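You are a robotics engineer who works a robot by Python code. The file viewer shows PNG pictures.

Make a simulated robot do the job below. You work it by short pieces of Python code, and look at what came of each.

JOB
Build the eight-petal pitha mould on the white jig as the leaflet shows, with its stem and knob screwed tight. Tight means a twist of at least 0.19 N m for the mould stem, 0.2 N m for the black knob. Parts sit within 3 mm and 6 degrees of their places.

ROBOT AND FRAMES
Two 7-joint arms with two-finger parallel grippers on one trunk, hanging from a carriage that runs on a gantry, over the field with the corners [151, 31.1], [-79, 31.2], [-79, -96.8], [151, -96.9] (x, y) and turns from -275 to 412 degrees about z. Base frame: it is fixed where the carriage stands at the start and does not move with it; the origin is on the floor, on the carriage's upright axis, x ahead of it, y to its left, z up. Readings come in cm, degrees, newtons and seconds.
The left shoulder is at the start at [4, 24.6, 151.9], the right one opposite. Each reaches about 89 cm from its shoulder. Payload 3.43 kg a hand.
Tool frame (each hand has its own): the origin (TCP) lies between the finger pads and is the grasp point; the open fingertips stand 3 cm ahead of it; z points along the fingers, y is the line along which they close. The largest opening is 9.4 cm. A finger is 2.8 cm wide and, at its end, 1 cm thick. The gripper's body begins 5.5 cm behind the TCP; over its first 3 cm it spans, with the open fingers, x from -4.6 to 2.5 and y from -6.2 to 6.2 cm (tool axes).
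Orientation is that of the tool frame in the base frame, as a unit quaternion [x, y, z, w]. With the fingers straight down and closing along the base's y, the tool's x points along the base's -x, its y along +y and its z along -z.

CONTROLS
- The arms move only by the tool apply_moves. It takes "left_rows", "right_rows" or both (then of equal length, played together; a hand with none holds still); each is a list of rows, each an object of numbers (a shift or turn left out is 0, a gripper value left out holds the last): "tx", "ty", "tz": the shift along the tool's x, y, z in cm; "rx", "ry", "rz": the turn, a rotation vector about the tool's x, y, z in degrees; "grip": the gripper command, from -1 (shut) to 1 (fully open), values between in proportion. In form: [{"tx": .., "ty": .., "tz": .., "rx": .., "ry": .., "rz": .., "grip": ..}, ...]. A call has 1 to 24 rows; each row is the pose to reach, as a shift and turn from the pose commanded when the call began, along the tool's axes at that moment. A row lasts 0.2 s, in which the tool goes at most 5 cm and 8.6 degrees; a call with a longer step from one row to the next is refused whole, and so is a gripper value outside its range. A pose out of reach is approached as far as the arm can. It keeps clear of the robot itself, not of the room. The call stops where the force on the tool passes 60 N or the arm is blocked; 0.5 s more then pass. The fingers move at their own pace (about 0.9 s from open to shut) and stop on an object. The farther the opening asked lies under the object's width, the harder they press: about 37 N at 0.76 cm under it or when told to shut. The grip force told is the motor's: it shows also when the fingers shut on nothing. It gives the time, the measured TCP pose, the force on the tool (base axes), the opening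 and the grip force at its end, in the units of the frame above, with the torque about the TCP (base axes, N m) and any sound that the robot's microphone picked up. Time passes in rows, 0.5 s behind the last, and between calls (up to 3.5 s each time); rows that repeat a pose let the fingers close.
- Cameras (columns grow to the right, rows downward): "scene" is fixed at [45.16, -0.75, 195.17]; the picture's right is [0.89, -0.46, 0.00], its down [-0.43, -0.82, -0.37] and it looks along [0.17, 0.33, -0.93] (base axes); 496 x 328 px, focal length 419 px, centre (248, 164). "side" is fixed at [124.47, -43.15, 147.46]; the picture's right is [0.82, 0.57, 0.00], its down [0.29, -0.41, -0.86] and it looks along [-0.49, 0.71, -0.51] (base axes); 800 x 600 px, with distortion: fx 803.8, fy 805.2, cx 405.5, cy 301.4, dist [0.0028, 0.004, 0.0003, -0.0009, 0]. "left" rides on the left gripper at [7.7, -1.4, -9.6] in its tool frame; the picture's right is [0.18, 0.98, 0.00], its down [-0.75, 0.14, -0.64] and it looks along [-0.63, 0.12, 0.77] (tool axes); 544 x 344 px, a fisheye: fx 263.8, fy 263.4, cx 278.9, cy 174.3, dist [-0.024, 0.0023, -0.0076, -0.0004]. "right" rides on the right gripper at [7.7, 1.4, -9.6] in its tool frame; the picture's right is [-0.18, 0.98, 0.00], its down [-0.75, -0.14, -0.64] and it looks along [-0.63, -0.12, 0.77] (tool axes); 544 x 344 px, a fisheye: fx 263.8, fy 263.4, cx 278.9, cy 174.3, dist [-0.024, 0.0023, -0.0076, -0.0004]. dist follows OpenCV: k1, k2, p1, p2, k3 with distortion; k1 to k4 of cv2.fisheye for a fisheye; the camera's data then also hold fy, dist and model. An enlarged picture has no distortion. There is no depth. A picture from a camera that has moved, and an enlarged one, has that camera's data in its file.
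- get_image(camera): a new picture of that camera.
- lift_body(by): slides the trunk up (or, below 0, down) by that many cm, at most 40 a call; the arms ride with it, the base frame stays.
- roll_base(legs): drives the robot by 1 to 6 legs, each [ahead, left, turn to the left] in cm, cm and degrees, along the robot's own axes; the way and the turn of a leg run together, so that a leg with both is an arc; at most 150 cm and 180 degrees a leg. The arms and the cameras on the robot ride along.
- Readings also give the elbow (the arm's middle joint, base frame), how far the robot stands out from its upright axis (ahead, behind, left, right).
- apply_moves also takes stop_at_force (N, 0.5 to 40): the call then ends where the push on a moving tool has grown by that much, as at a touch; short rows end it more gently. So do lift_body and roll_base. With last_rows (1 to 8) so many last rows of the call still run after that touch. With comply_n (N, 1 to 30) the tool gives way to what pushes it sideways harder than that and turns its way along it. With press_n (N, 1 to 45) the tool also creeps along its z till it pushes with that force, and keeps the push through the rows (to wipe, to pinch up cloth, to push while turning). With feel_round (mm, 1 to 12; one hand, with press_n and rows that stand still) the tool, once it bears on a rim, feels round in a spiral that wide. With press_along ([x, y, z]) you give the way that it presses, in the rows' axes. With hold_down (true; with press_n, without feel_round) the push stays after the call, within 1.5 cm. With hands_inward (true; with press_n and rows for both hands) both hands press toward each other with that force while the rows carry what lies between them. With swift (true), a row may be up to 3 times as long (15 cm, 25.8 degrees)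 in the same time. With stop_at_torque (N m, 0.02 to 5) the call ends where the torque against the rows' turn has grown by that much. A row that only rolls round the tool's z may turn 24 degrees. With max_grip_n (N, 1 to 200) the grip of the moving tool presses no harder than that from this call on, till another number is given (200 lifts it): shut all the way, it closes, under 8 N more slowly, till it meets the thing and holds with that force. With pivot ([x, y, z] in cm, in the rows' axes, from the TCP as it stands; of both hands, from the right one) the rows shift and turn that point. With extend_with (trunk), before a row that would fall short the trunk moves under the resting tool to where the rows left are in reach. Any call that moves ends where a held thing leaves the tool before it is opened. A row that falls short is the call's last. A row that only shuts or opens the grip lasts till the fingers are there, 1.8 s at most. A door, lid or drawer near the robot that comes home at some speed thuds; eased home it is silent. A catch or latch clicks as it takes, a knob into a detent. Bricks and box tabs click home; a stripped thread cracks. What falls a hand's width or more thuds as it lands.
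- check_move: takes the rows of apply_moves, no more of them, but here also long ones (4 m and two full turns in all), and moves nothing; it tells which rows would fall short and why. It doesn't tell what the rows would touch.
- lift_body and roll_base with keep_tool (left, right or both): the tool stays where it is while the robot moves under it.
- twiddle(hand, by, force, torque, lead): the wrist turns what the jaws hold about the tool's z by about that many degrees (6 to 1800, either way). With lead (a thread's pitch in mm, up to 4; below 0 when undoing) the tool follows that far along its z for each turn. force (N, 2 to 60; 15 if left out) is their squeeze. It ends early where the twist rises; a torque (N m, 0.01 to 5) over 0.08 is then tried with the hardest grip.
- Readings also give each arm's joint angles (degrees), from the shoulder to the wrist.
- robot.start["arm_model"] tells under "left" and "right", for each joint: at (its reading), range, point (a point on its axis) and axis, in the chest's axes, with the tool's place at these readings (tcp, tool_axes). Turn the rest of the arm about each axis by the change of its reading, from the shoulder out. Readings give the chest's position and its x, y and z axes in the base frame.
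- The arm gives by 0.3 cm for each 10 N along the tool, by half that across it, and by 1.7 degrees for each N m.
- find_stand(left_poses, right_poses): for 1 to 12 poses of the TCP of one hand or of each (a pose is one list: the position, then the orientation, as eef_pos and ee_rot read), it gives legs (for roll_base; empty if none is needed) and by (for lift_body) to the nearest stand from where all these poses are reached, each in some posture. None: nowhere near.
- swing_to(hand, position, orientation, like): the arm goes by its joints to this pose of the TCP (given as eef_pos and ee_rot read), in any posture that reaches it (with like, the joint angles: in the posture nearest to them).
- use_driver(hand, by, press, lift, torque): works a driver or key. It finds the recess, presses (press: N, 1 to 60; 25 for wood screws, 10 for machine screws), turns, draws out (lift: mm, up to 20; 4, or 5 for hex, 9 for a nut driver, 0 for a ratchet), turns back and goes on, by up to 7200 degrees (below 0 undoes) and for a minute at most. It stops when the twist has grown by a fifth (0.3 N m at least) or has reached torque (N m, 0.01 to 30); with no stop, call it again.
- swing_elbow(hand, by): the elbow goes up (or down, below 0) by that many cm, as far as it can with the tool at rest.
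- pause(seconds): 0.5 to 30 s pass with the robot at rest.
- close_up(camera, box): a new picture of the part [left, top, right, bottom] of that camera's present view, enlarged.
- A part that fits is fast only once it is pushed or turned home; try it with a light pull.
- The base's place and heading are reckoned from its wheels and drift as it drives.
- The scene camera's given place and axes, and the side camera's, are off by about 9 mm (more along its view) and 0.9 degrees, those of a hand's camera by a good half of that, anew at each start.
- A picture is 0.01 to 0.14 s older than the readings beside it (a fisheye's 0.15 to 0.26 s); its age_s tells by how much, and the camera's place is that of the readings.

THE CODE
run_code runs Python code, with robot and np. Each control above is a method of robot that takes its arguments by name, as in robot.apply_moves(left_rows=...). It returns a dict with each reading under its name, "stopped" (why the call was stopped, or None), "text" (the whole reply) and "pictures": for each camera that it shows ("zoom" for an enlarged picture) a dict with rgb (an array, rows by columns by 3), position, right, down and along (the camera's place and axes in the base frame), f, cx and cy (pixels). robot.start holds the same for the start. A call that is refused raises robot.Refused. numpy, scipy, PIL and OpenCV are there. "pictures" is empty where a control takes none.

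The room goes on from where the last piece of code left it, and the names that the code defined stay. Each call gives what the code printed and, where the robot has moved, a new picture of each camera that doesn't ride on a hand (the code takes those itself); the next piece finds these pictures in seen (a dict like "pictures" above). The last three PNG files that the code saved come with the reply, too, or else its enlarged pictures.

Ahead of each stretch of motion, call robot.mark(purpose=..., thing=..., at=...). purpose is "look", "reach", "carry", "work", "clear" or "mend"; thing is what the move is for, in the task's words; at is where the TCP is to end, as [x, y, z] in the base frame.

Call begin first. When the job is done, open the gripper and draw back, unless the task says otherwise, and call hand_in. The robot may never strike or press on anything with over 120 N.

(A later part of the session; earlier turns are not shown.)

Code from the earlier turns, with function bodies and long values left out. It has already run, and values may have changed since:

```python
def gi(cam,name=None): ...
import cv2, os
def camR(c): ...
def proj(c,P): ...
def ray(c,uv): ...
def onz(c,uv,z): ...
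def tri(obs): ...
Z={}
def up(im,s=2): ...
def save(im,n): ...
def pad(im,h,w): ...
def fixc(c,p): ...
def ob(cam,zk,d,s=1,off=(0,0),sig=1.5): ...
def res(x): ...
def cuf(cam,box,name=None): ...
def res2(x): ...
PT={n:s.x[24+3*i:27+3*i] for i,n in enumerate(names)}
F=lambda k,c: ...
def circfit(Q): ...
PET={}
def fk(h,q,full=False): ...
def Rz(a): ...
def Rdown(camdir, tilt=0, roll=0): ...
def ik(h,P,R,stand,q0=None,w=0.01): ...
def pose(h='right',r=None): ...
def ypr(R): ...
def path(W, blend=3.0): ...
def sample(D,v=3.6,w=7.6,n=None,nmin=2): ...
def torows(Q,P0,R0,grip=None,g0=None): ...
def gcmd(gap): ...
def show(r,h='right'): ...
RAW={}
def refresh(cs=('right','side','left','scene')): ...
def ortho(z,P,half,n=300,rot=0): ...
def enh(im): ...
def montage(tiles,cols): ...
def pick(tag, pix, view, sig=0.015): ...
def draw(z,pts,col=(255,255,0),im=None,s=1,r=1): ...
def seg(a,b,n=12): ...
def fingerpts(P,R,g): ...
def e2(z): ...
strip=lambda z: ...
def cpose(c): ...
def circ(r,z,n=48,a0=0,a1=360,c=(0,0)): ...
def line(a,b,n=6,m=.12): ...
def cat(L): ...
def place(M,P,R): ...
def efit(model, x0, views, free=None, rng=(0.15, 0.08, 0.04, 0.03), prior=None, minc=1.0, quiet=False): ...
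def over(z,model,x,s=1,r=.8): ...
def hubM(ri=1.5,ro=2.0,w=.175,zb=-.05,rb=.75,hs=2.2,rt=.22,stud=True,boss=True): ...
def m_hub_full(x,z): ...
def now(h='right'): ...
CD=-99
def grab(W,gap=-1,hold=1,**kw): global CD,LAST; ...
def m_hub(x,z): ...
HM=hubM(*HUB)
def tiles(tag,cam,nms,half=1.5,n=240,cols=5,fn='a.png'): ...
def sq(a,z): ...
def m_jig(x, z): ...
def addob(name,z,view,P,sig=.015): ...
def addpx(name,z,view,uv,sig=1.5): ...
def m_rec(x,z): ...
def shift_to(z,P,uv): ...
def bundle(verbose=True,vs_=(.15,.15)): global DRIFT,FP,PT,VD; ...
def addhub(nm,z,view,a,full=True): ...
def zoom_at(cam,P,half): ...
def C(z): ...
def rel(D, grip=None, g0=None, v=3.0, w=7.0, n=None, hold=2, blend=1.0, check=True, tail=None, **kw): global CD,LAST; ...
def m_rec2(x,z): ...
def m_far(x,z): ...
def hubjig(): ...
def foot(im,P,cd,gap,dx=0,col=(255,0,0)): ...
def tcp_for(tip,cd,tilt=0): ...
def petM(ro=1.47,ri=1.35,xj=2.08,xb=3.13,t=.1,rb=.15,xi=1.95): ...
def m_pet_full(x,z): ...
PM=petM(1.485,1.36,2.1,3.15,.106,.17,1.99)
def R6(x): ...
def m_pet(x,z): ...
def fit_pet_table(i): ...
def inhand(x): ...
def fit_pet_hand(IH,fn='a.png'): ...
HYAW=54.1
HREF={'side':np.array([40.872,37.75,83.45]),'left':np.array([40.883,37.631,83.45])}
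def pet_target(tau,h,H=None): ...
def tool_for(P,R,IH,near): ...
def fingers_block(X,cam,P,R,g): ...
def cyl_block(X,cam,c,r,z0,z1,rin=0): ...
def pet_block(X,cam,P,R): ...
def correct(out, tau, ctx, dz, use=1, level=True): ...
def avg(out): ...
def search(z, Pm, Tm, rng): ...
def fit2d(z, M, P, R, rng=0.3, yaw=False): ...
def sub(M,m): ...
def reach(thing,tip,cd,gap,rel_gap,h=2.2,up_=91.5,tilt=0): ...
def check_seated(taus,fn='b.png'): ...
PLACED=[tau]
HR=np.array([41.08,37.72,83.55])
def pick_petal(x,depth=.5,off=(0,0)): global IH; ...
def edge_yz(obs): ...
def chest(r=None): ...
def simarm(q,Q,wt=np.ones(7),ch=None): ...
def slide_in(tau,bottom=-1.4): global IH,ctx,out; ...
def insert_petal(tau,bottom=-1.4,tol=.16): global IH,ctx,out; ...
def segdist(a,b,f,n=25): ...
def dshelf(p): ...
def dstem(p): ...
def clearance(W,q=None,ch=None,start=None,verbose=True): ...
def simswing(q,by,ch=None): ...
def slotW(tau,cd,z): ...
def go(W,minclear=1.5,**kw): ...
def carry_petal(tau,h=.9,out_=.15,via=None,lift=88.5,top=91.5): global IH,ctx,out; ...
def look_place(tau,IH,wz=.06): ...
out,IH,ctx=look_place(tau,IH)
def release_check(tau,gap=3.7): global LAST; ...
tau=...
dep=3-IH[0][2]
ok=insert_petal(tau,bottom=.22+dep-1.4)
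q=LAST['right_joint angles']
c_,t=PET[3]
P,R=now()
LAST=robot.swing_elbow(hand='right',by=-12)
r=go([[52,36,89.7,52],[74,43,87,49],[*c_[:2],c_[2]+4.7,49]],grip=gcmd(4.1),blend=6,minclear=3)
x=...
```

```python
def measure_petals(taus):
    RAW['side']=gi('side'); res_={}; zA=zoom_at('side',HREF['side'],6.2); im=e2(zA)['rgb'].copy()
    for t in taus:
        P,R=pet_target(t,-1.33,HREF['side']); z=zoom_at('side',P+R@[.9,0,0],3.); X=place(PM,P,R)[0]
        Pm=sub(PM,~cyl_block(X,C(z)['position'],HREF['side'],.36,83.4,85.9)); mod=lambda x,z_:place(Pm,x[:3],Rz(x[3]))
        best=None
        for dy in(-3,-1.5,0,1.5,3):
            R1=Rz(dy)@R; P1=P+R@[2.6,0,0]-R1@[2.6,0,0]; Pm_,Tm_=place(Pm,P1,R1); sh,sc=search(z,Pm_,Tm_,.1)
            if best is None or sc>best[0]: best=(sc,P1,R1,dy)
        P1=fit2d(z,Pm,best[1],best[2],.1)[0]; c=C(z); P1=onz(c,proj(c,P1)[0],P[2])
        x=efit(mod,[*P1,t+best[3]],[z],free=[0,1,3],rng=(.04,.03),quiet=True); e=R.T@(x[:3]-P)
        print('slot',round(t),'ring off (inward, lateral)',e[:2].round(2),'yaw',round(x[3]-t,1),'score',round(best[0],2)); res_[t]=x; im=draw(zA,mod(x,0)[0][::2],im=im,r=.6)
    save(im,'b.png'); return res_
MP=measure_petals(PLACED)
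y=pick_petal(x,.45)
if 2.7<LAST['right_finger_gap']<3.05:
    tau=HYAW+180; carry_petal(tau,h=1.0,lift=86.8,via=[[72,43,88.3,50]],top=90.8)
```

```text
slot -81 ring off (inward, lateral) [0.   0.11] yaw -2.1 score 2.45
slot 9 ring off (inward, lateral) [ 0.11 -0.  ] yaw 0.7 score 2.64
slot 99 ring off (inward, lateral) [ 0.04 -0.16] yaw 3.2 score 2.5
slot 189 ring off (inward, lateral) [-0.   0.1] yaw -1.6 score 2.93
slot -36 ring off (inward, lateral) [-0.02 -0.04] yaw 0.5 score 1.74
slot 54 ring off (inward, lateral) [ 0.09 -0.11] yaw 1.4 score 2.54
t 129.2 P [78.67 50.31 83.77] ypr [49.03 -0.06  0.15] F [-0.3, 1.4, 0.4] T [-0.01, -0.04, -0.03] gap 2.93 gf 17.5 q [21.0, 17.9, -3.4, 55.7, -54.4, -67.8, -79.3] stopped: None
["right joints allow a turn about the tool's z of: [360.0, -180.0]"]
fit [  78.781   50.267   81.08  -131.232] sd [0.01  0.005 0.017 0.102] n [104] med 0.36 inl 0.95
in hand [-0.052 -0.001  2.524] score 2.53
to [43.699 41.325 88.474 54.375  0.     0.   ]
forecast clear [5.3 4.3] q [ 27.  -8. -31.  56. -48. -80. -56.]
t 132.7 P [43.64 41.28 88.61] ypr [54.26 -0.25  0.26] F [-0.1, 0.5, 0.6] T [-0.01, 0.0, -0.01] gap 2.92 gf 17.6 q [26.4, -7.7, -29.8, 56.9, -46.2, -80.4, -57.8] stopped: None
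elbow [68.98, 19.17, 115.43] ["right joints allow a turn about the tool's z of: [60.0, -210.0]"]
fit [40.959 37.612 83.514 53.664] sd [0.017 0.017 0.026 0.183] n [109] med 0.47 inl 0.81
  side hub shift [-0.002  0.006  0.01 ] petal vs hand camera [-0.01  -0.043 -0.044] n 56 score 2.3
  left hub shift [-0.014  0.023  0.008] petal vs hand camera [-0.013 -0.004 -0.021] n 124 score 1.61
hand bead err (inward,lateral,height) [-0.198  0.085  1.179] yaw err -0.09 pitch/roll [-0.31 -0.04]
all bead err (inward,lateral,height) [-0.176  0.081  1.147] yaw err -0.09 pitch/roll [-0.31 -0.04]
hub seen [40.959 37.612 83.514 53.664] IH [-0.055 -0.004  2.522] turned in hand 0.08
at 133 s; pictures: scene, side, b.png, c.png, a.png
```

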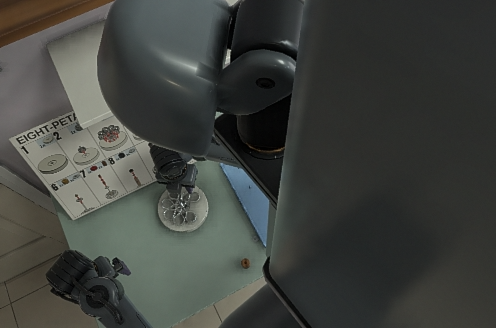

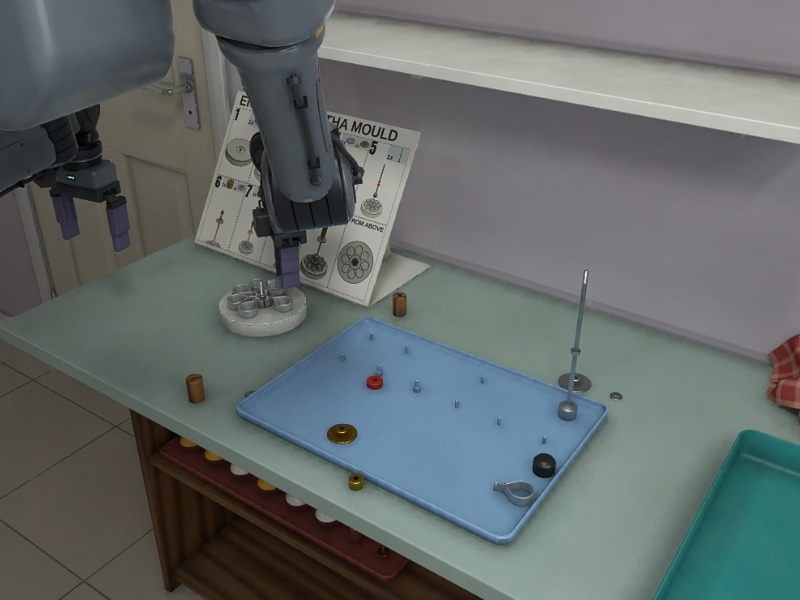

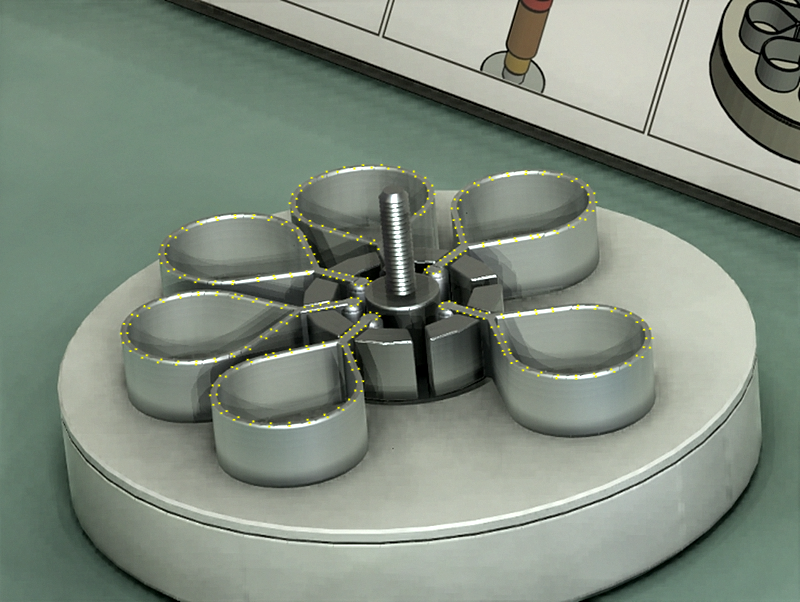

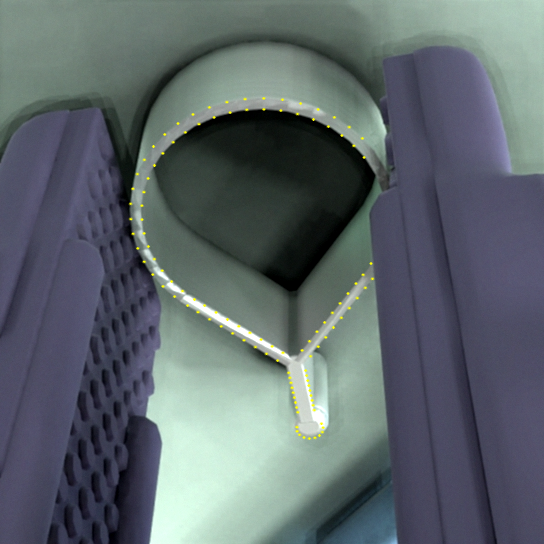

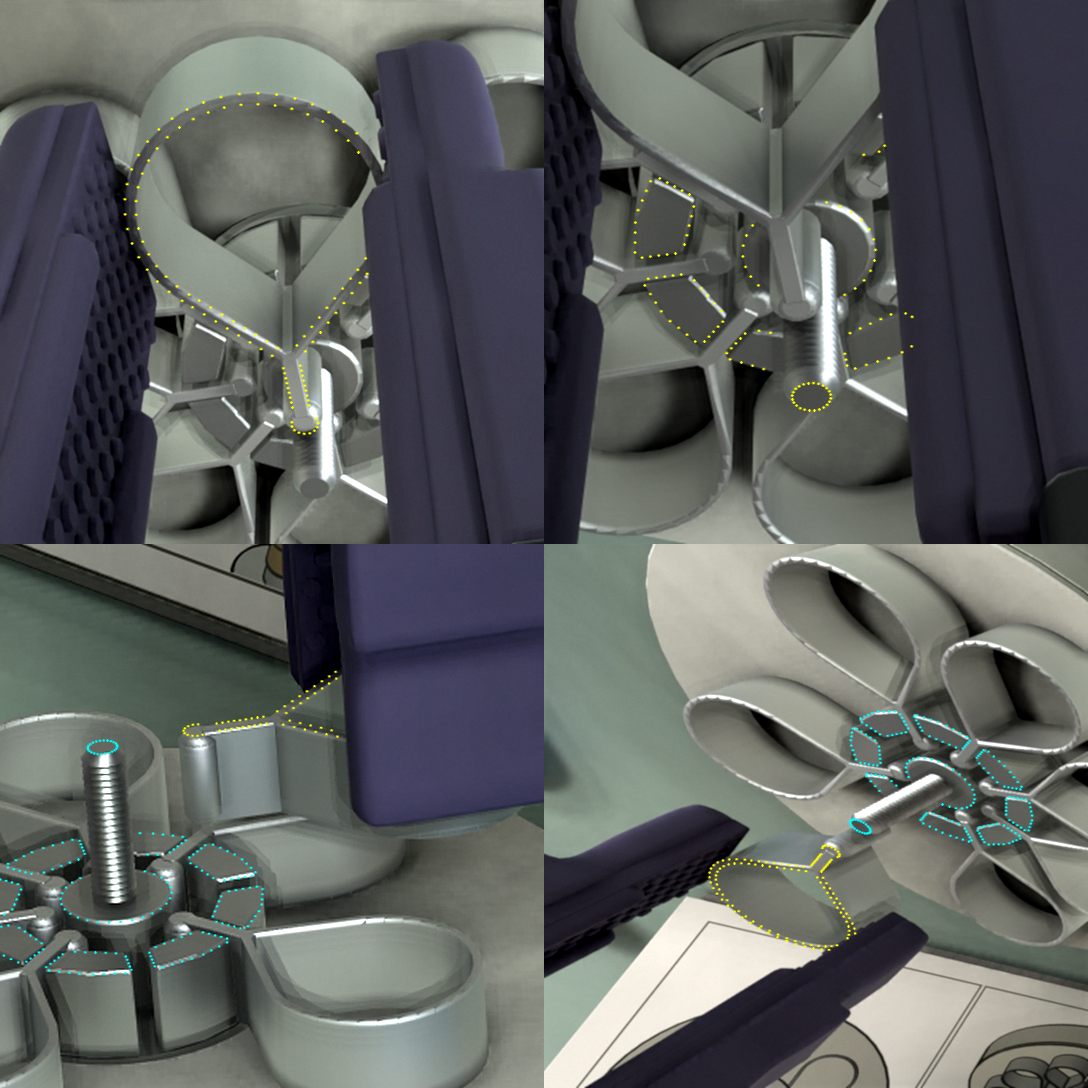

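```python
dep=3-IH[0][2]
ok=insert_petal(tau,bottom=.3+dep-1.4)
os.replace('a.png','b.png')
if ok and out[1][0][2]<-.45 and abs(out[1][0][1])<.1:
    P,R=now(); robot.mark(purpose='clear',thing='petal',at=[float(P[0]),float(P[1]),90]); release_check(tau,3.6)
```

```text
t 133.6 P [43.33 41.21 88.09] ypr [54.26 -0.25  0.26] F [-0.2, -0.6, 0.0] T [-0.01, 0.01, -0.01] gap 2.92 gf 17.9 q [27.0, -7.6, -31.2, 55.2, -44.9, -78.7, -58.0] stopped: None
["right joints allow a turn about the tool's z of: [60.0, -210.0]"]
fit [41.1   37.617 83.55  54.109] sd [0.015 0.015 0.022 0.141] n [103] med 0.47 inl 0.85
  side hub shift [-0.002  0.005  0.01 ] petal vs hand camera [ 0.017 -0.018 -0.047] n 56 score 1.89
  left hub shift [-0.02   0.017 -0.003] petal vs hand camera [-0.004 -0.039 -0.05 ] n 120 score 1.52
hand bead err (inward,lateral,height) [ 0.003 -0.108  0.449] yaw err -0.02 pitch/roll [-0.23 -0.15]
all bead err (inward,lateral,height) [ 0.024 -0.106  0.408] yaw err -0.02 pitch/roll [-0.23 -0.15]
hub seen [41.1   37.617 83.55  54.109] IH [-0.054 -0.004  2.522] turned in hand 0.02
t 135.6 P [43.48 41.09 86.88] ypr [54.26 -0.25  0.26] F [-0.1, -0.3, -0.3] T [0.0, -0.02, 0.01] gap 2.92 gf 17.4 q [27.5, -7.2, -32.9, 53.3, -43.3, -76.4, -58.5] stopped: None
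["right joints allow a turn about the tool's z of: [60.0, -210.0]"]
fit [40.997 37.743 83.582 54.073] sd [0.013 0.012 0.017 0.141] n [121] med 0.52 inl 0.89
  side hub shift [-0.002  0.006  0.011] petal vs hand camera [-0.052 -0.089 -0.048] n 55 score 2.21
  left hub shift [-0.011  0.012 -0.   ] petal vs hand camera [-0.017 -0.019 -0.039] n 94 score 1.33
hand bead err (inward,lateral,height) [ 0.033 -0.008 -0.672] yaw err -0.26 pitch/roll [-0.34 -0.11]
all bead err (inward,lateral,height) [ 0.079 -0.017 -0.723] yaw err -0.26 pitch/roll [-0.34 -0.11]
hub seen [40.997 37.743 83.582 54.073] IH [-0.055 -0.002  2.522] turned in hand -0.08
t 137.0 P [43.62 41.11 86.85] ypr [54.26 -0.15  0.21] F [1.7, -0.4, 2.1] T [0.0, -0.05, 0.0] gap 3.58 gf 0.1 q [27.6, -7.2, -32.9, 53.2, -43.3, -76.5, -58.5] stopped: None
[]
at 137 s; pictures: scene, side, b.png, a.png
```

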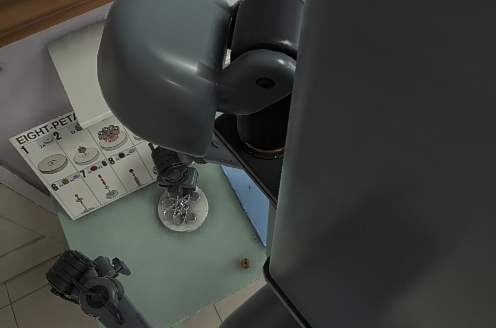

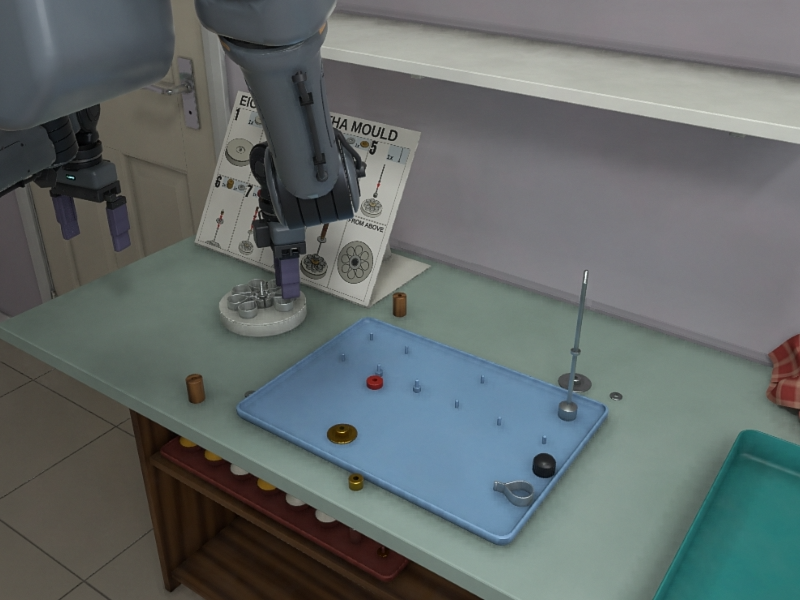

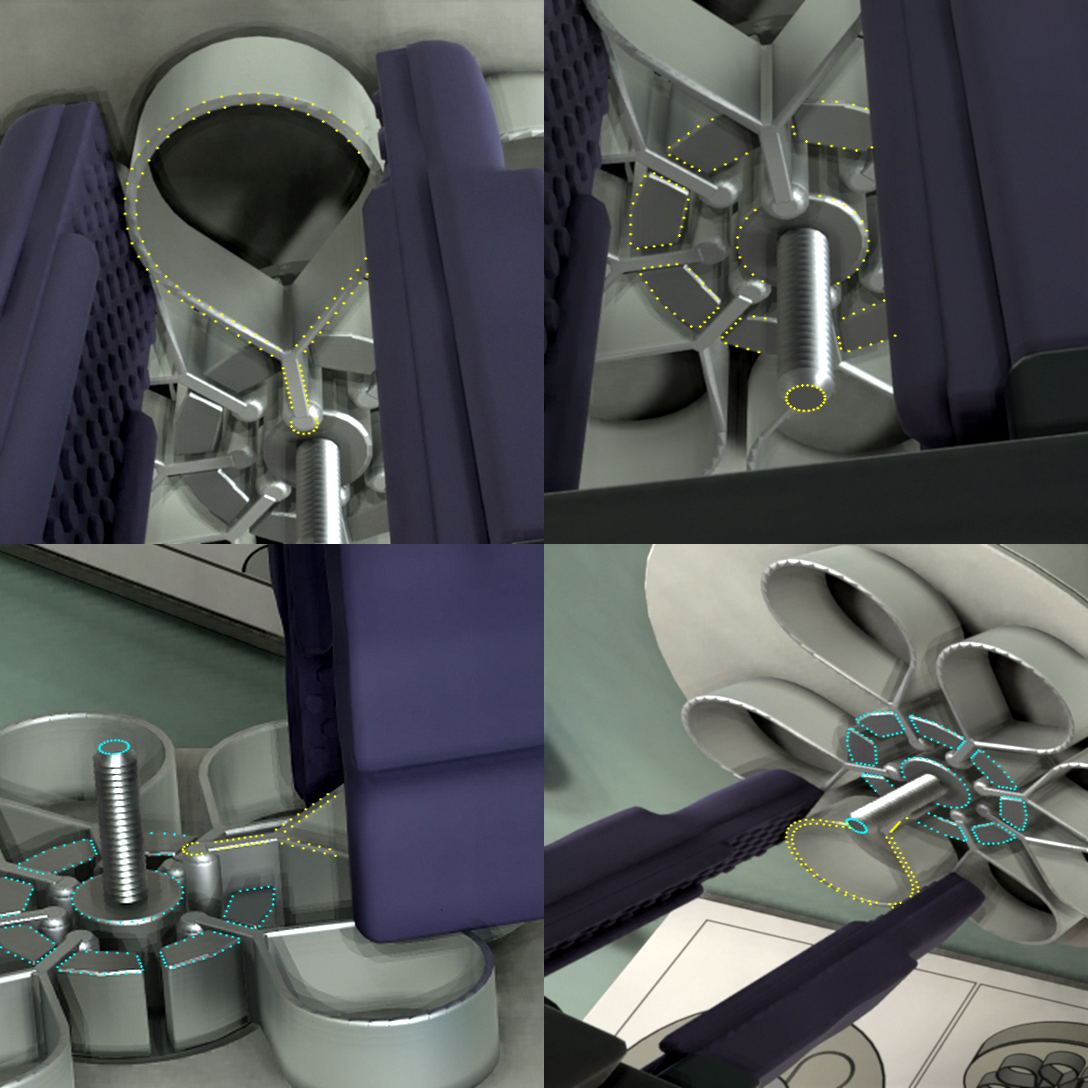

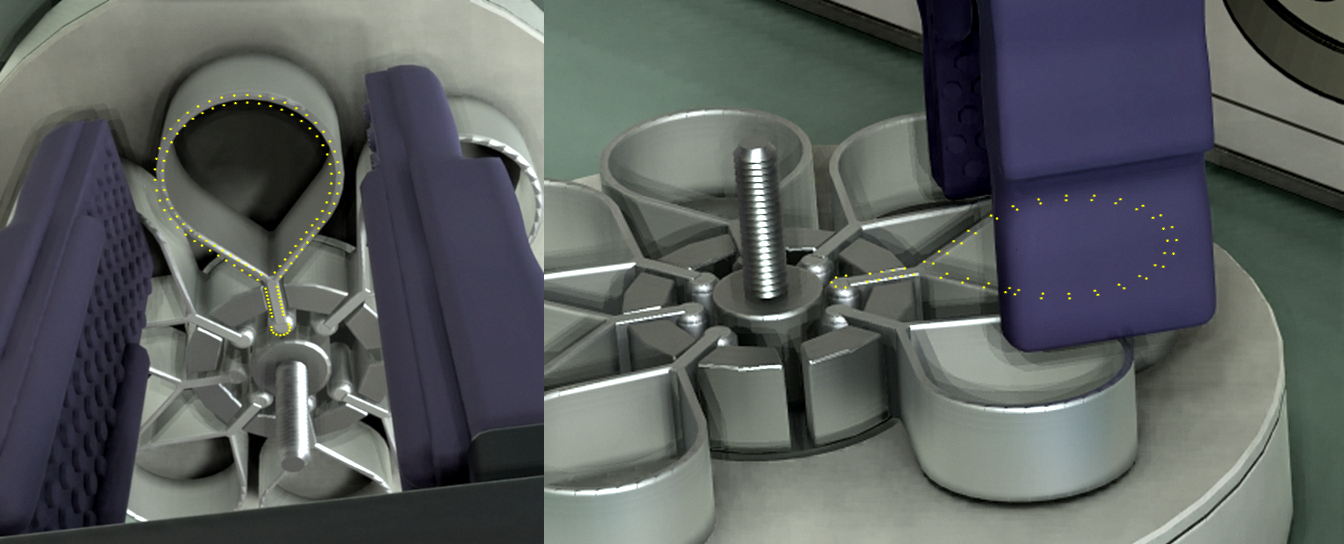

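```python
PLACED.append(tau)
P,R=now(); c_,t=PET[7]
robot.mark(purpose='reach',thing='petal',at=[float(c_[0]),float(c_[1]),84.2])
r=go([[P[0],P[1],90,CD],[70,30,90,35],[c_[0]-2,c_[1]+.3,88.8,10.3],[*c_[:2],c_[2]+4.7,10.3]],grip=gcmd(4.1),g0=3,blend=4,minclear=3)
if r: x=fit_pet_table(7); MP=measure_petals(PLACED)
```

```text
forecast clear [ 6.4 10. ] q [-11. -10.  60. 102. -64. -85. -86.]
t 143.4 P [95.54 23.36 86.54] ypr [10.67  0.21 -0.25] F [-0.2, 0.4, -0.4] T [-0.01, 0.01, -0.01] gap 4.06 gf 0.0 q [33.0, 80.4, -94.7, 105.9, -31.2, -22.0, 13.7] stopped: None
elbow [109.48, 13.94, 136.52] ["right joints allow a turn about the tool's z of: [160.0, -190.0]"]
fit [  95.758   23.497   81.777 -169.282] sd [0.008 0.002 0.015 0.1  ] n [131] med 0.38 inl 0.95
slot -81 ring off (inward, lateral) [-0.03 -0.01] yaw 0.4 score 2.27
slot 9 ring off (inward, lateral) [0.11 0.  ] yaw 0.9 score 2.57
slot 99 ring off (inward, lateral) [ 0.05 -0.16] yaw 3.1 score 2.41
slot 189 ring off (inward, lateral) [-0.05  0.11] yaw -3.6 score 2.78
slot -36 ring off (inward, lateral) [-0.02 -0.03] yaw 0.9 score 1.72
slot 54 ring off (inward, lateral) [ 0.1 -0.1] yaw 1.6 score 2.48
slot 234 ring off (inward, lateral) [0.02 0.04] yaw -1.3 score 2.41
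at 143 s; pictures: scene, side, a.png, b.png
```

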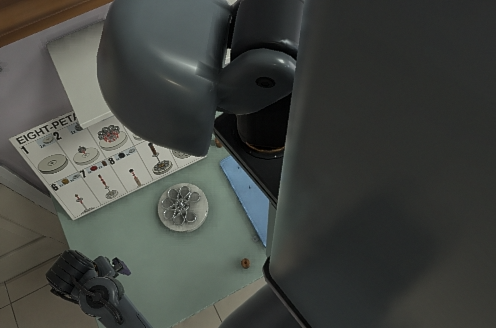

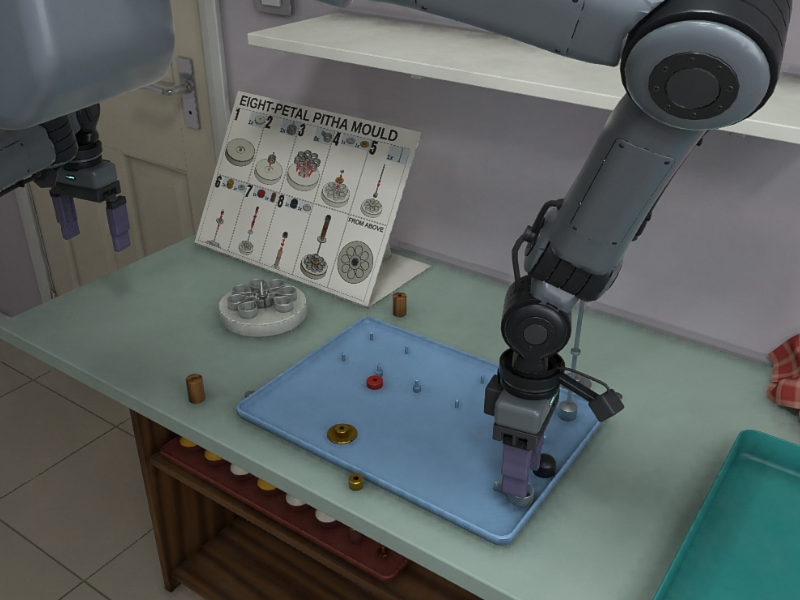

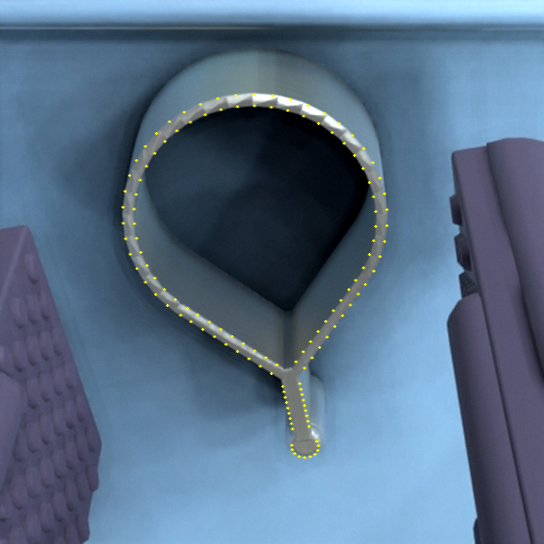

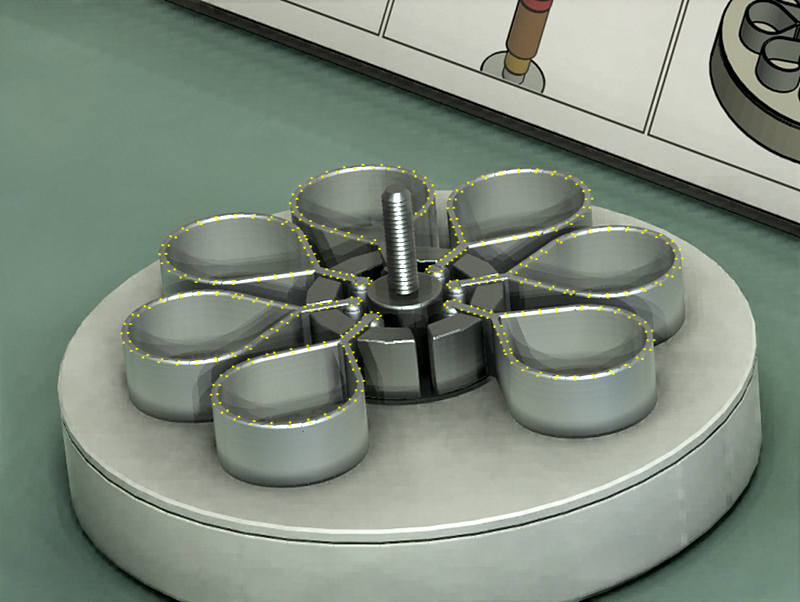

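```python
def refit_hub():
    RAW['side']=gi('side'); RAW['left']=gi('left'); zs=zoom_at('side',HREF['side']+(0,0,.6),3.); zl=zoom_at('left',HREF['left']+(0,0,.6),3.)
    def mod(x,z): return place(HM,HREF[z['cam']]+x[:3],R6(x))
    x=efit(mod,[0,0,0,HYAW,0,0],[zs,zl],free=[0,1,2,3],rng=(.12,.08,.05,.03)); x=efit(mod,x,[zs,zl],rng=(.04,.03))
    save(np.hstack([over(zs,mod,x)[29:573],over(zl,mod,x)]),'b.png'); return x
xh=refit_hub()
if abs(xh[2])<.06 and np.abs(xh[4:]).max()<1.5:
    for k in HREF: HREF[k]=HREF[k]+[xh[0],xh[1],0]
    HR=HR+[xh[0],xh[1],0]; HYAW=float(xh[3])
    y=pick_petal(x,.42)
    if 2.7<LAST['right_finger_gap']<3.05:
        tau=HYAW+90; carry_petal(tau,h=1.0,lift=88,via=[[70,28,90,-10]],top=90.8)
```

```text
fit [-0.015  0.098 -0.002 54.206  0.     0.   ] sd [0.002 0.003 0.002 0.086] n [208, 210] med 0.52 inl 0.89
fit [-0.016  0.099 -0.002 54.214 -0.103  0.117] sd [0.002 0.002 0.002 0.09  0.068 0.061] n [208, 212] med 0.47 inl 0.9
t 145.9 P [95.74 23.52 84.44] ypr [10.67  0.21 -0.25] F [-0.1, -0.2, 1.0] T [-0.05, 0.0, -0.01] gap 2.93 gf 18.1 q [31.7, 77.5, -95.1, 101.6, -29.2, -21.0, 12.5] stopped: None
["right joints allow a turn about the tool's z of: [160.0, -190.0]"]
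fit [  95.724   23.583   81.822 -168.718] sd [0.011 0.003 0.018 0.12 ] n [116] med 0.49 inl 0.91
in hand [-0.202  0.005  2.524] score 2.0
to [ 44.801  35.141  88.475 -36.507   0.      0.   ]
forecast clear [3.6 9.9] q [ 50.   3. -82.  63. -73. -37.  99.]
t 150.2 P [44.72 35.41 88.87] ypr [-36.36  -0.36   0.  ] F [0.8, -0.6, -1.4] T [-0.02, -0.01, 0.01] gap 2.93 gf 18.2 q [54.2, 3.2, -89.5, 64.5, -70.9, -31.2, 102.8] stopped: None
elbow [71.8, 30.43, 123.92] ["right joints allow a turn about the tool's z of: [200.0, -310.0]"]
fit [41.08  37.756 83.571 53.964] sd [0.03  0.031 0.044 0.272] n [66] med 0.46 inl 0.79
  side hub shift [0. 0. 0.] petal vs hand camera [ 0.008 -0.002 -0.014] n 118 score 1.66
  left hub shift [0.003 0.002 0.005] petal vs hand camera [ 0.003 -0.021 -0.018] n 65 score 2.27
hand bead err (inward,lateral,height) [ 0.081 -0.32   1.262] yaw err 0.14 pitch/roll [-0.66 -0.29]
all bead err (inward,lateral,height) [ 0.08  -0.319  1.252] yaw err 0.14 pitch/roll [-0.66 -0.29]
hub seen [41.08  37.756 83.571 53.964] IH [-0.199  0.002  2.525] turned in hand -0.01
at 150 s; pictures: scene, side, b.png, c.png, a.png
```

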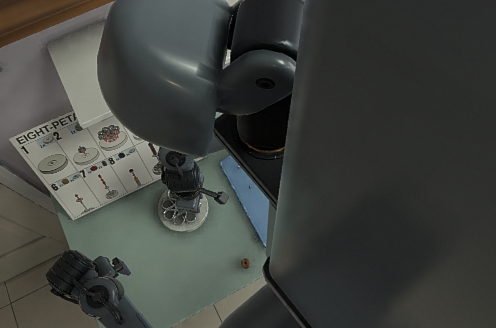

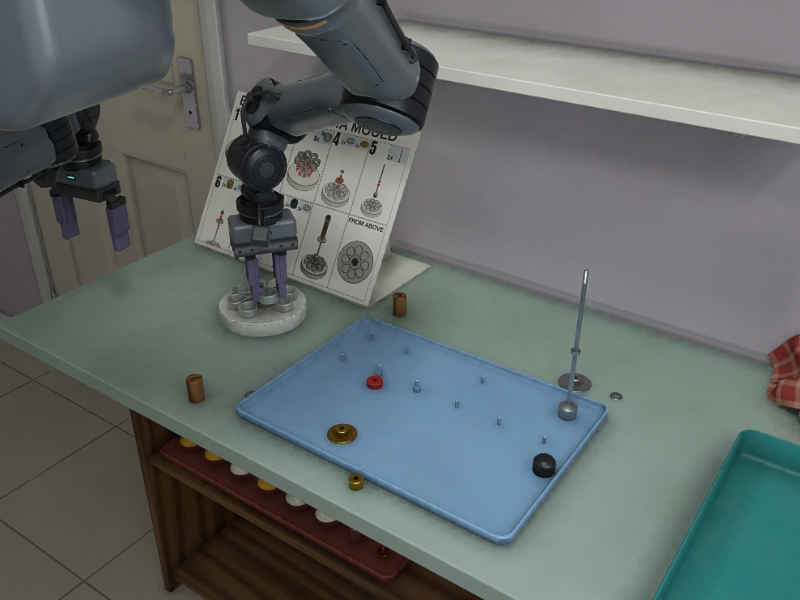

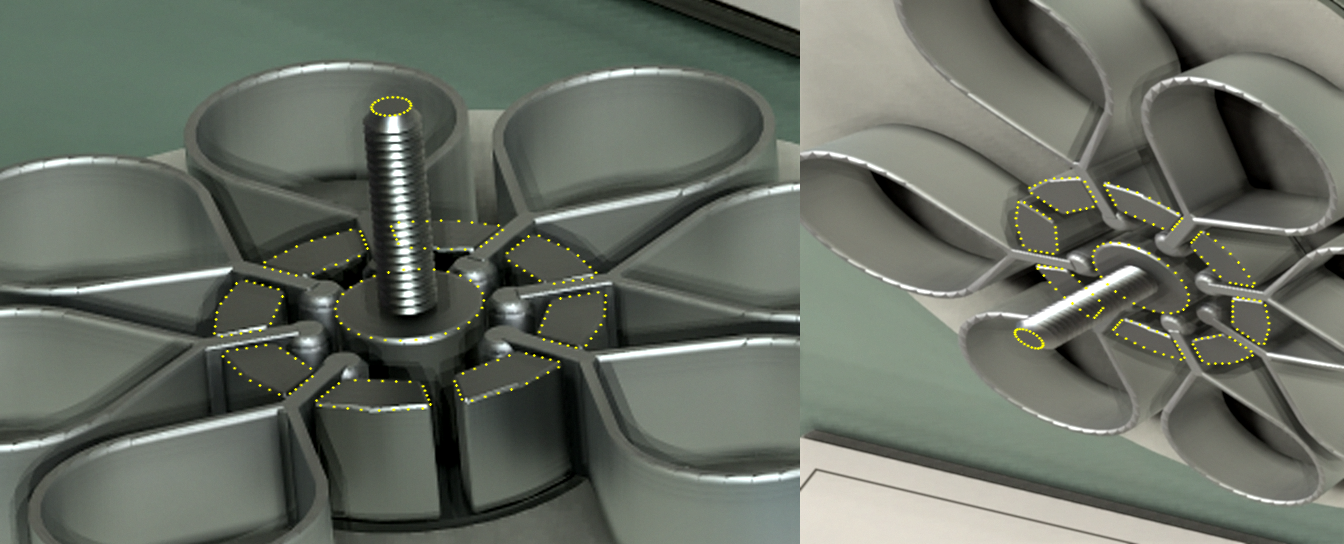

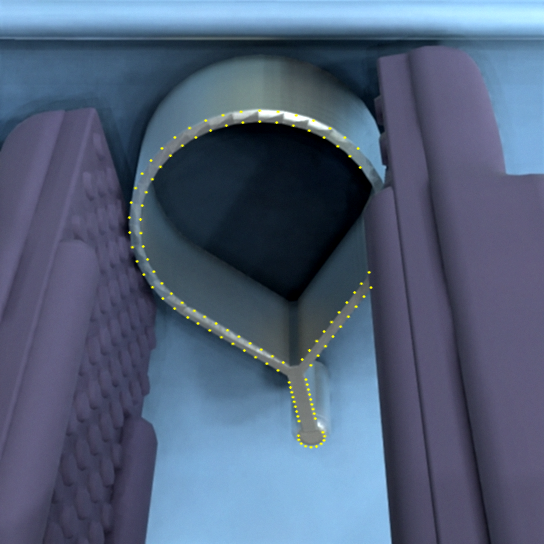

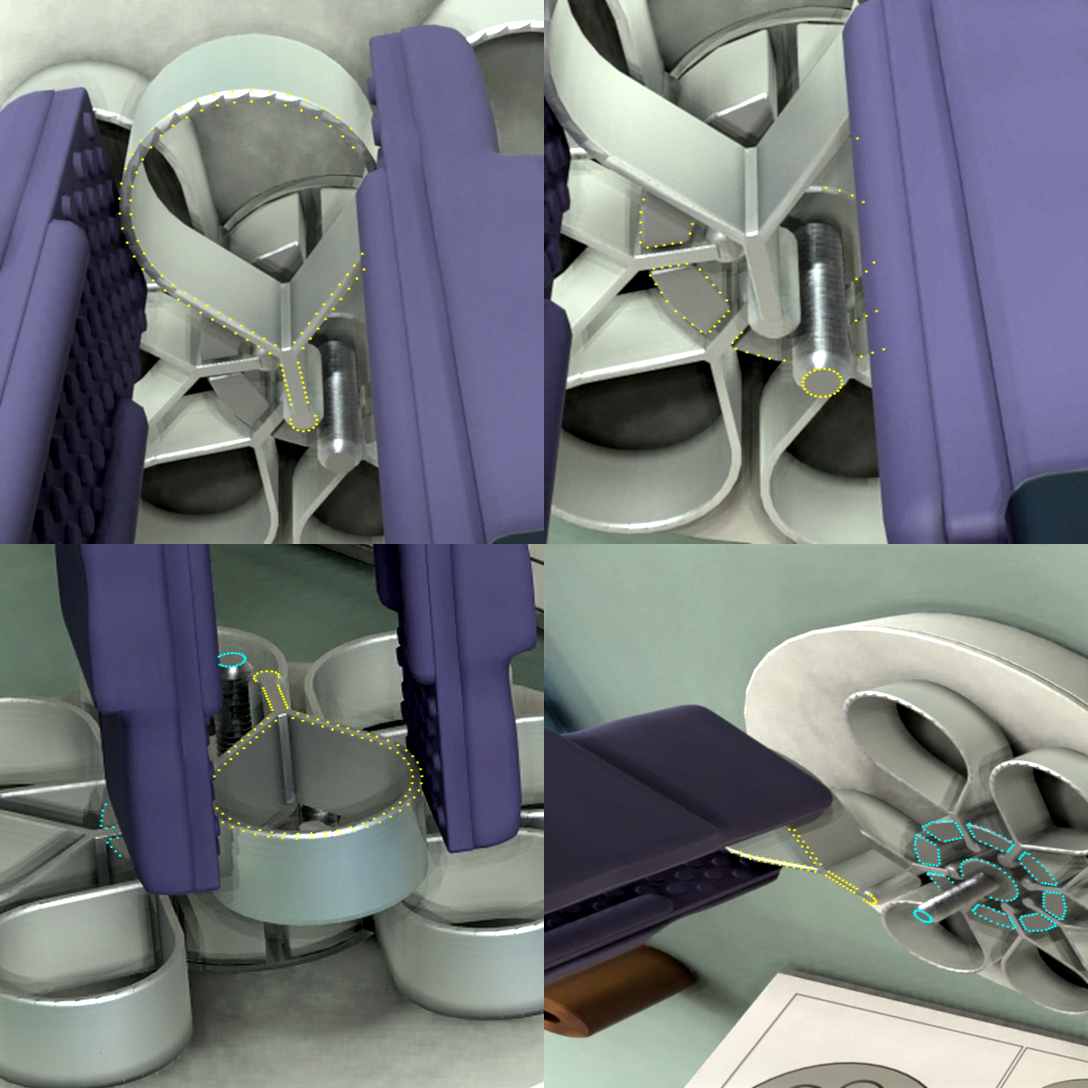

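```python
Pt,Rt=pet_target(tau,-1.3,HREF['side'])
print('gaps',[round(np.linalg.norm(MP[k][:2]-Pt[:2])-2.97,2) for k in MP if abs((k-tau+180)%360-180)<50])
tau=tau-1.0
Pt=HREF['side']+Rz(tau)@[-4.26,0,0]; print('gaps',[round(np.linalg.norm(MP[k][:2]-Pt[:2])-2.97,2) for k in MP if abs((k-tau+180)%360-180)<50])
```

```text
gaps [np.float64(0.17), np.float64(0.11)]
gaps [np.float64(0.1), np.float64(0.18)]
at 150 s; pictures: none, as the robot has not moved
```

```python
tau=HYAW+90-.3; out,IH,ctx=look_place(tau,IH); dep=3-IH[0][2]
ok=insert_petal(tau,bottom=.36+dep-1.4,tol=.2)
os.replace('a.png','b.png')
if ok and out[1][0][2]<-.4 and abs(out[1][0][1])<.1:
    P,R=now(); robot.mark(purpose='clear',thing='petal',at=[float(P[0]),float(P[1]),90]); release_check(tau,3.6)
```

```text
fit [41.071 37.767 83.557 53.885] sd [0.032 0.033 0.047 0.305] n [67] med 0.53 inl 0.82
  side hub shift [0. 0. 0.] petal vs hand camera [ 0.01  -0.004 -0.018] n 118 score 1.64
  left hub shift [0.003 0.002 0.005] petal vs hand camera [-0.011 -0.015 -0.028] n 65 score 2.29
hand bead err (inward,lateral,height) [ 0.069 -0.322  1.276] yaw err 0.43 pitch/roll [-0.66 -0.29]
all bead err (inward,lateral,height) [ 0.077 -0.323  1.255] yaw err 0.43 pitch/roll [-0.66 -0.29]
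hub seen [41.071 37.767 83.557 53.885] IH [-0.199  0.003  2.526] turned in hand -0.01
t 151.1 P [44.55 34.96 88.02] ypr [-36.83  -0.36   0.  ] F [0.8, -0.3, -0.4] T [-0.01, 0.03, 0.0] gap 2.93 gf 17.3 q [53.3, 2.6, -90.0, 63.3, -69.7, -31.5, 102.5] stopped: None
["right joints allow a turn about the tool's z of: [190.0, -310.0]"]
fit [40.961 37.835 83.615 53.578] sd [0.016 0.017 0.025 0.158] n [113] med 0.48 inl 0.88
  side hub shift [-0.004 -0.005 -0.   ] petal vs hand camera [-0.007 -0.042 -0.043] n 121 score 1.67
  left hub shift [ 0.005 -0.014 -0.008] petal vs hand camera [ 0.003 -0.037 -0.032] n 65 score 2.4
hand bead err (inward,lateral,height) [-0.071  0.161  0.447] yaw err -0.02 pitch/roll [-0.55 -0.31]
all bead err (inward,lateral,height) [-0.071  0.169  0.424] yaw err -0.02 pitch/roll [-0.55 -0.31]
hub seen [40.961 37.835 83.615 53.578] IH [-0.198  0.003  2.526] turned in hand -0.07
t 153.1 P [44.58 35.02 86.92] ypr [-36.83  -0.36   0.  ] F [-0.2, -0.1, -0.5] T [0.01, 0.02, -0.01] gap 2.93 gf 18.6 q [52.7, 2.3, -90.5, 61.5, -68.0, -31.2, 100.7] stopped: None
["right joints allow a turn about the tool's z of: [190.0, -310.0]"]
fit [40.982 37.815 83.567 53.431] sd [0.013 0.014 0.018 0.146] n [129] med 0.41 inl 0.85
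  side hub shift [-0.006 -0.004  0.003] petal vs hand camera [ 0.025 -0.009 -0.042] n 120 score 1.8
  left hub shift [ 0.008 -0.006  0.002] petal vs hand camera [-0.049 -0.005 -0.058] n 65 score 2.41
hand bead err (inward,lateral,height) [-0.117 -0.054 -0.575] yaw err -0.12 pitch/roll [-0.54 -0.32]
all bead err (inward,lateral,height) [-0.084 -0.061 -0.634] yaw err -0.12 pitch/roll [-0.54 -0.32]
hub seen [40.982 37.815 83.567 53.431] IH [-0.2    0.004  2.525] turned in hand -0.06
t 153.9 P [44.6  35.04 86.92] ypr [-36.94  -0.22  -0.43] F [-0.2, 0.8, -0.8] T [-0.03, -0.02, -0.01] gap 3.63 gf 0.0 q [52.7, 2.4, -90.3, 61.3, -68.0, -30.7, 100.4] stopped: None
[]
at 154 s; pictures: scene, side, b.png, a.png
```

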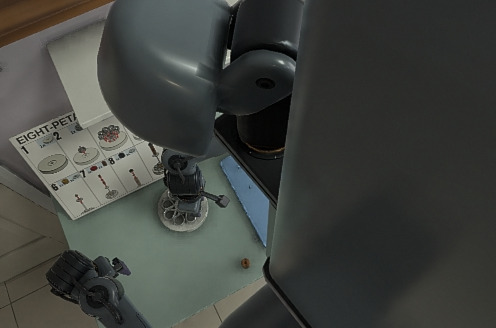

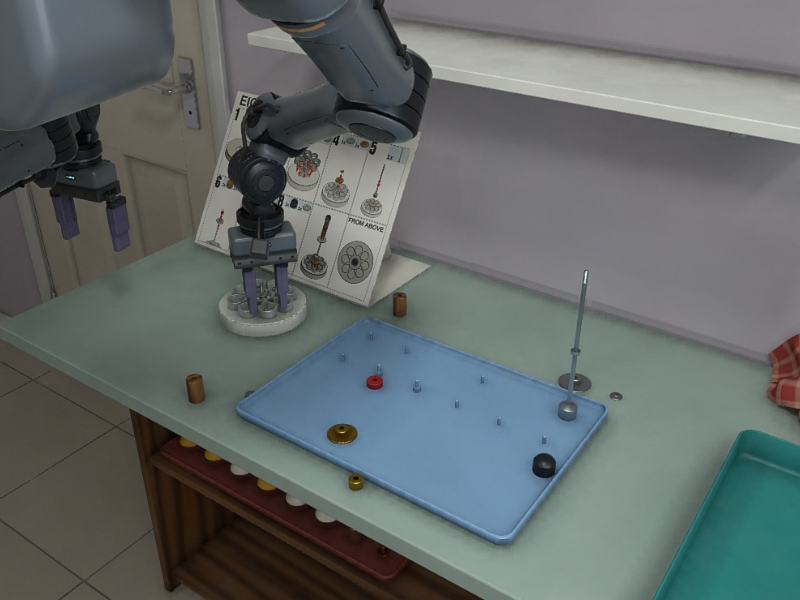

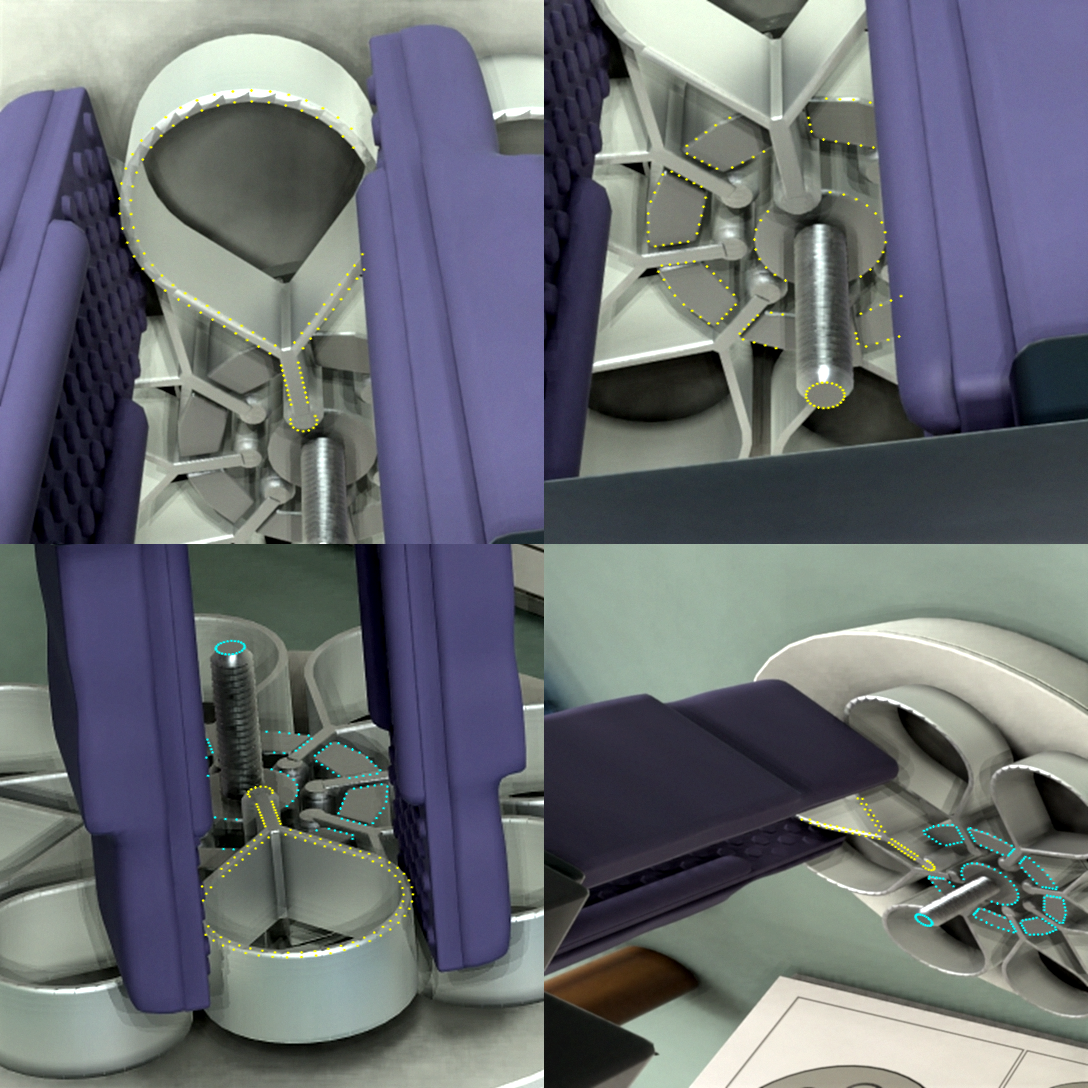

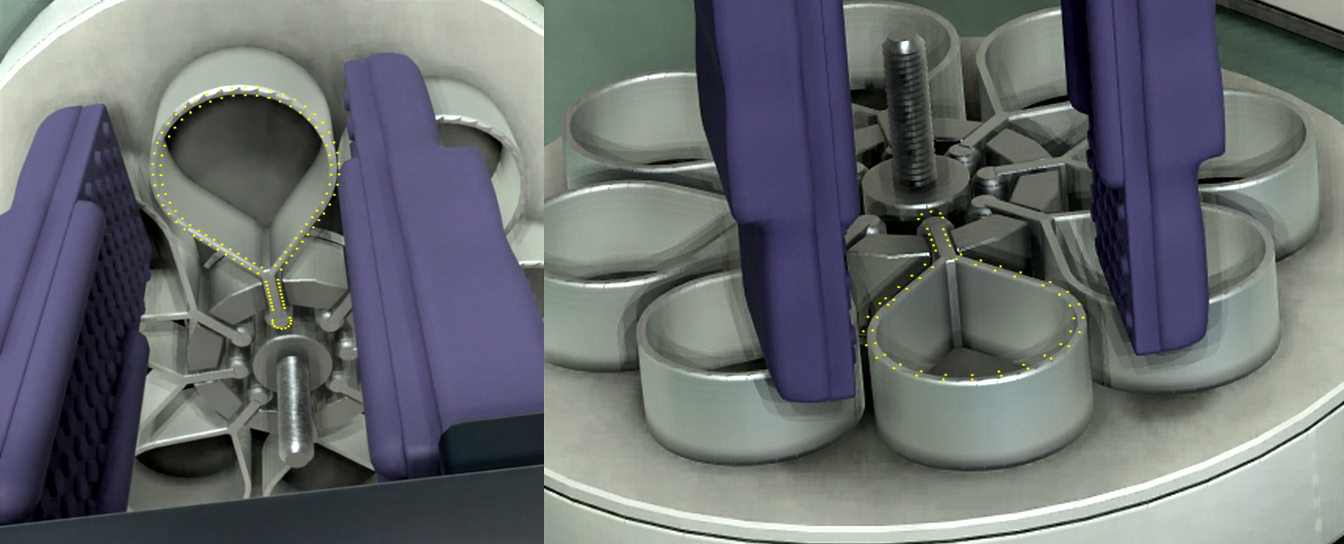

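```python
PLACED.append(tau)
RAW['side']=gi('side')
def elev(z,P,half,n=400,zc=0):
    # view rectified on the upright plane through P that faces the camera
    c=C(z); d=(np.array(P)-c['position'])*[1,1,0]; d/=np.linalg.norm(d); e=np.array([d[1],-d[0],0])
    t=(np.arange(n)-(n-1)/2)*2*half/n; X,Y=np.meshgrid(t,-t+zc); G=np.array(P)+X.ravel()[:,None]*e+Y.ravel()[:,None]*[0,0,1]
    uv=proj(c,G).astype(np.float32); im=enh(cv2.remap(z['rgb'],uv[:,0].reshape(n,n),uv[:,1].reshape(n,n),cv2.INTER_CUBIC)).copy()
    v=np.array(P)-c['position']; return im,float(-v[2]/np.hypot(*v[:2]))
PT['nut']=np.r_[PT['stem'][:2],82.3]; PT['collar']=np.r_[PT['stem'][:2],91.5]
T=[]
for k,zc in[('cap',-.6),('guard',-.5),('bush',-.6),('red',-.4),('woodA',-1.7),('washB',0),('knob',-1),('nut',-.6),('collar',0)]:
    z=zoom_at('side',PT[k]+(0,0,zc),3.2); Z['d'+k]=z; im,tn=elev(z,PT[k],2.5,400,zc); print(k,PT[k],'tan',round(tn,3))
    cv2.putText(im,k,(3,14),0,.5,(255,255,0),1); yy=int(199.5+zc*80); cv2.drawMarker(im,(200,yy),(255,0,0),0,8); T.append(im)
save(montage(T,3),'a.png')
```

```text
cap [71.217 20.462 81.403] tan 0.797
guard [90.998 49.669 80.686] tan 0.677
bush [78.245 14.336 81.017] tan 0.901
red [68.103 31.832 81.168] tan 0.707
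woodA [49.222 15.482 83.167] tan 0.674
washB [97.171 49.996 79.888] tan 0.697
knob [95.838 29.453 82.32 ] tan 0.835
nut [93.596 41.2   82.3  ] tan 0.726
collar [93.596 41.2   91.5  ] tan 0.624
at 154 s; pictures: a.png
```

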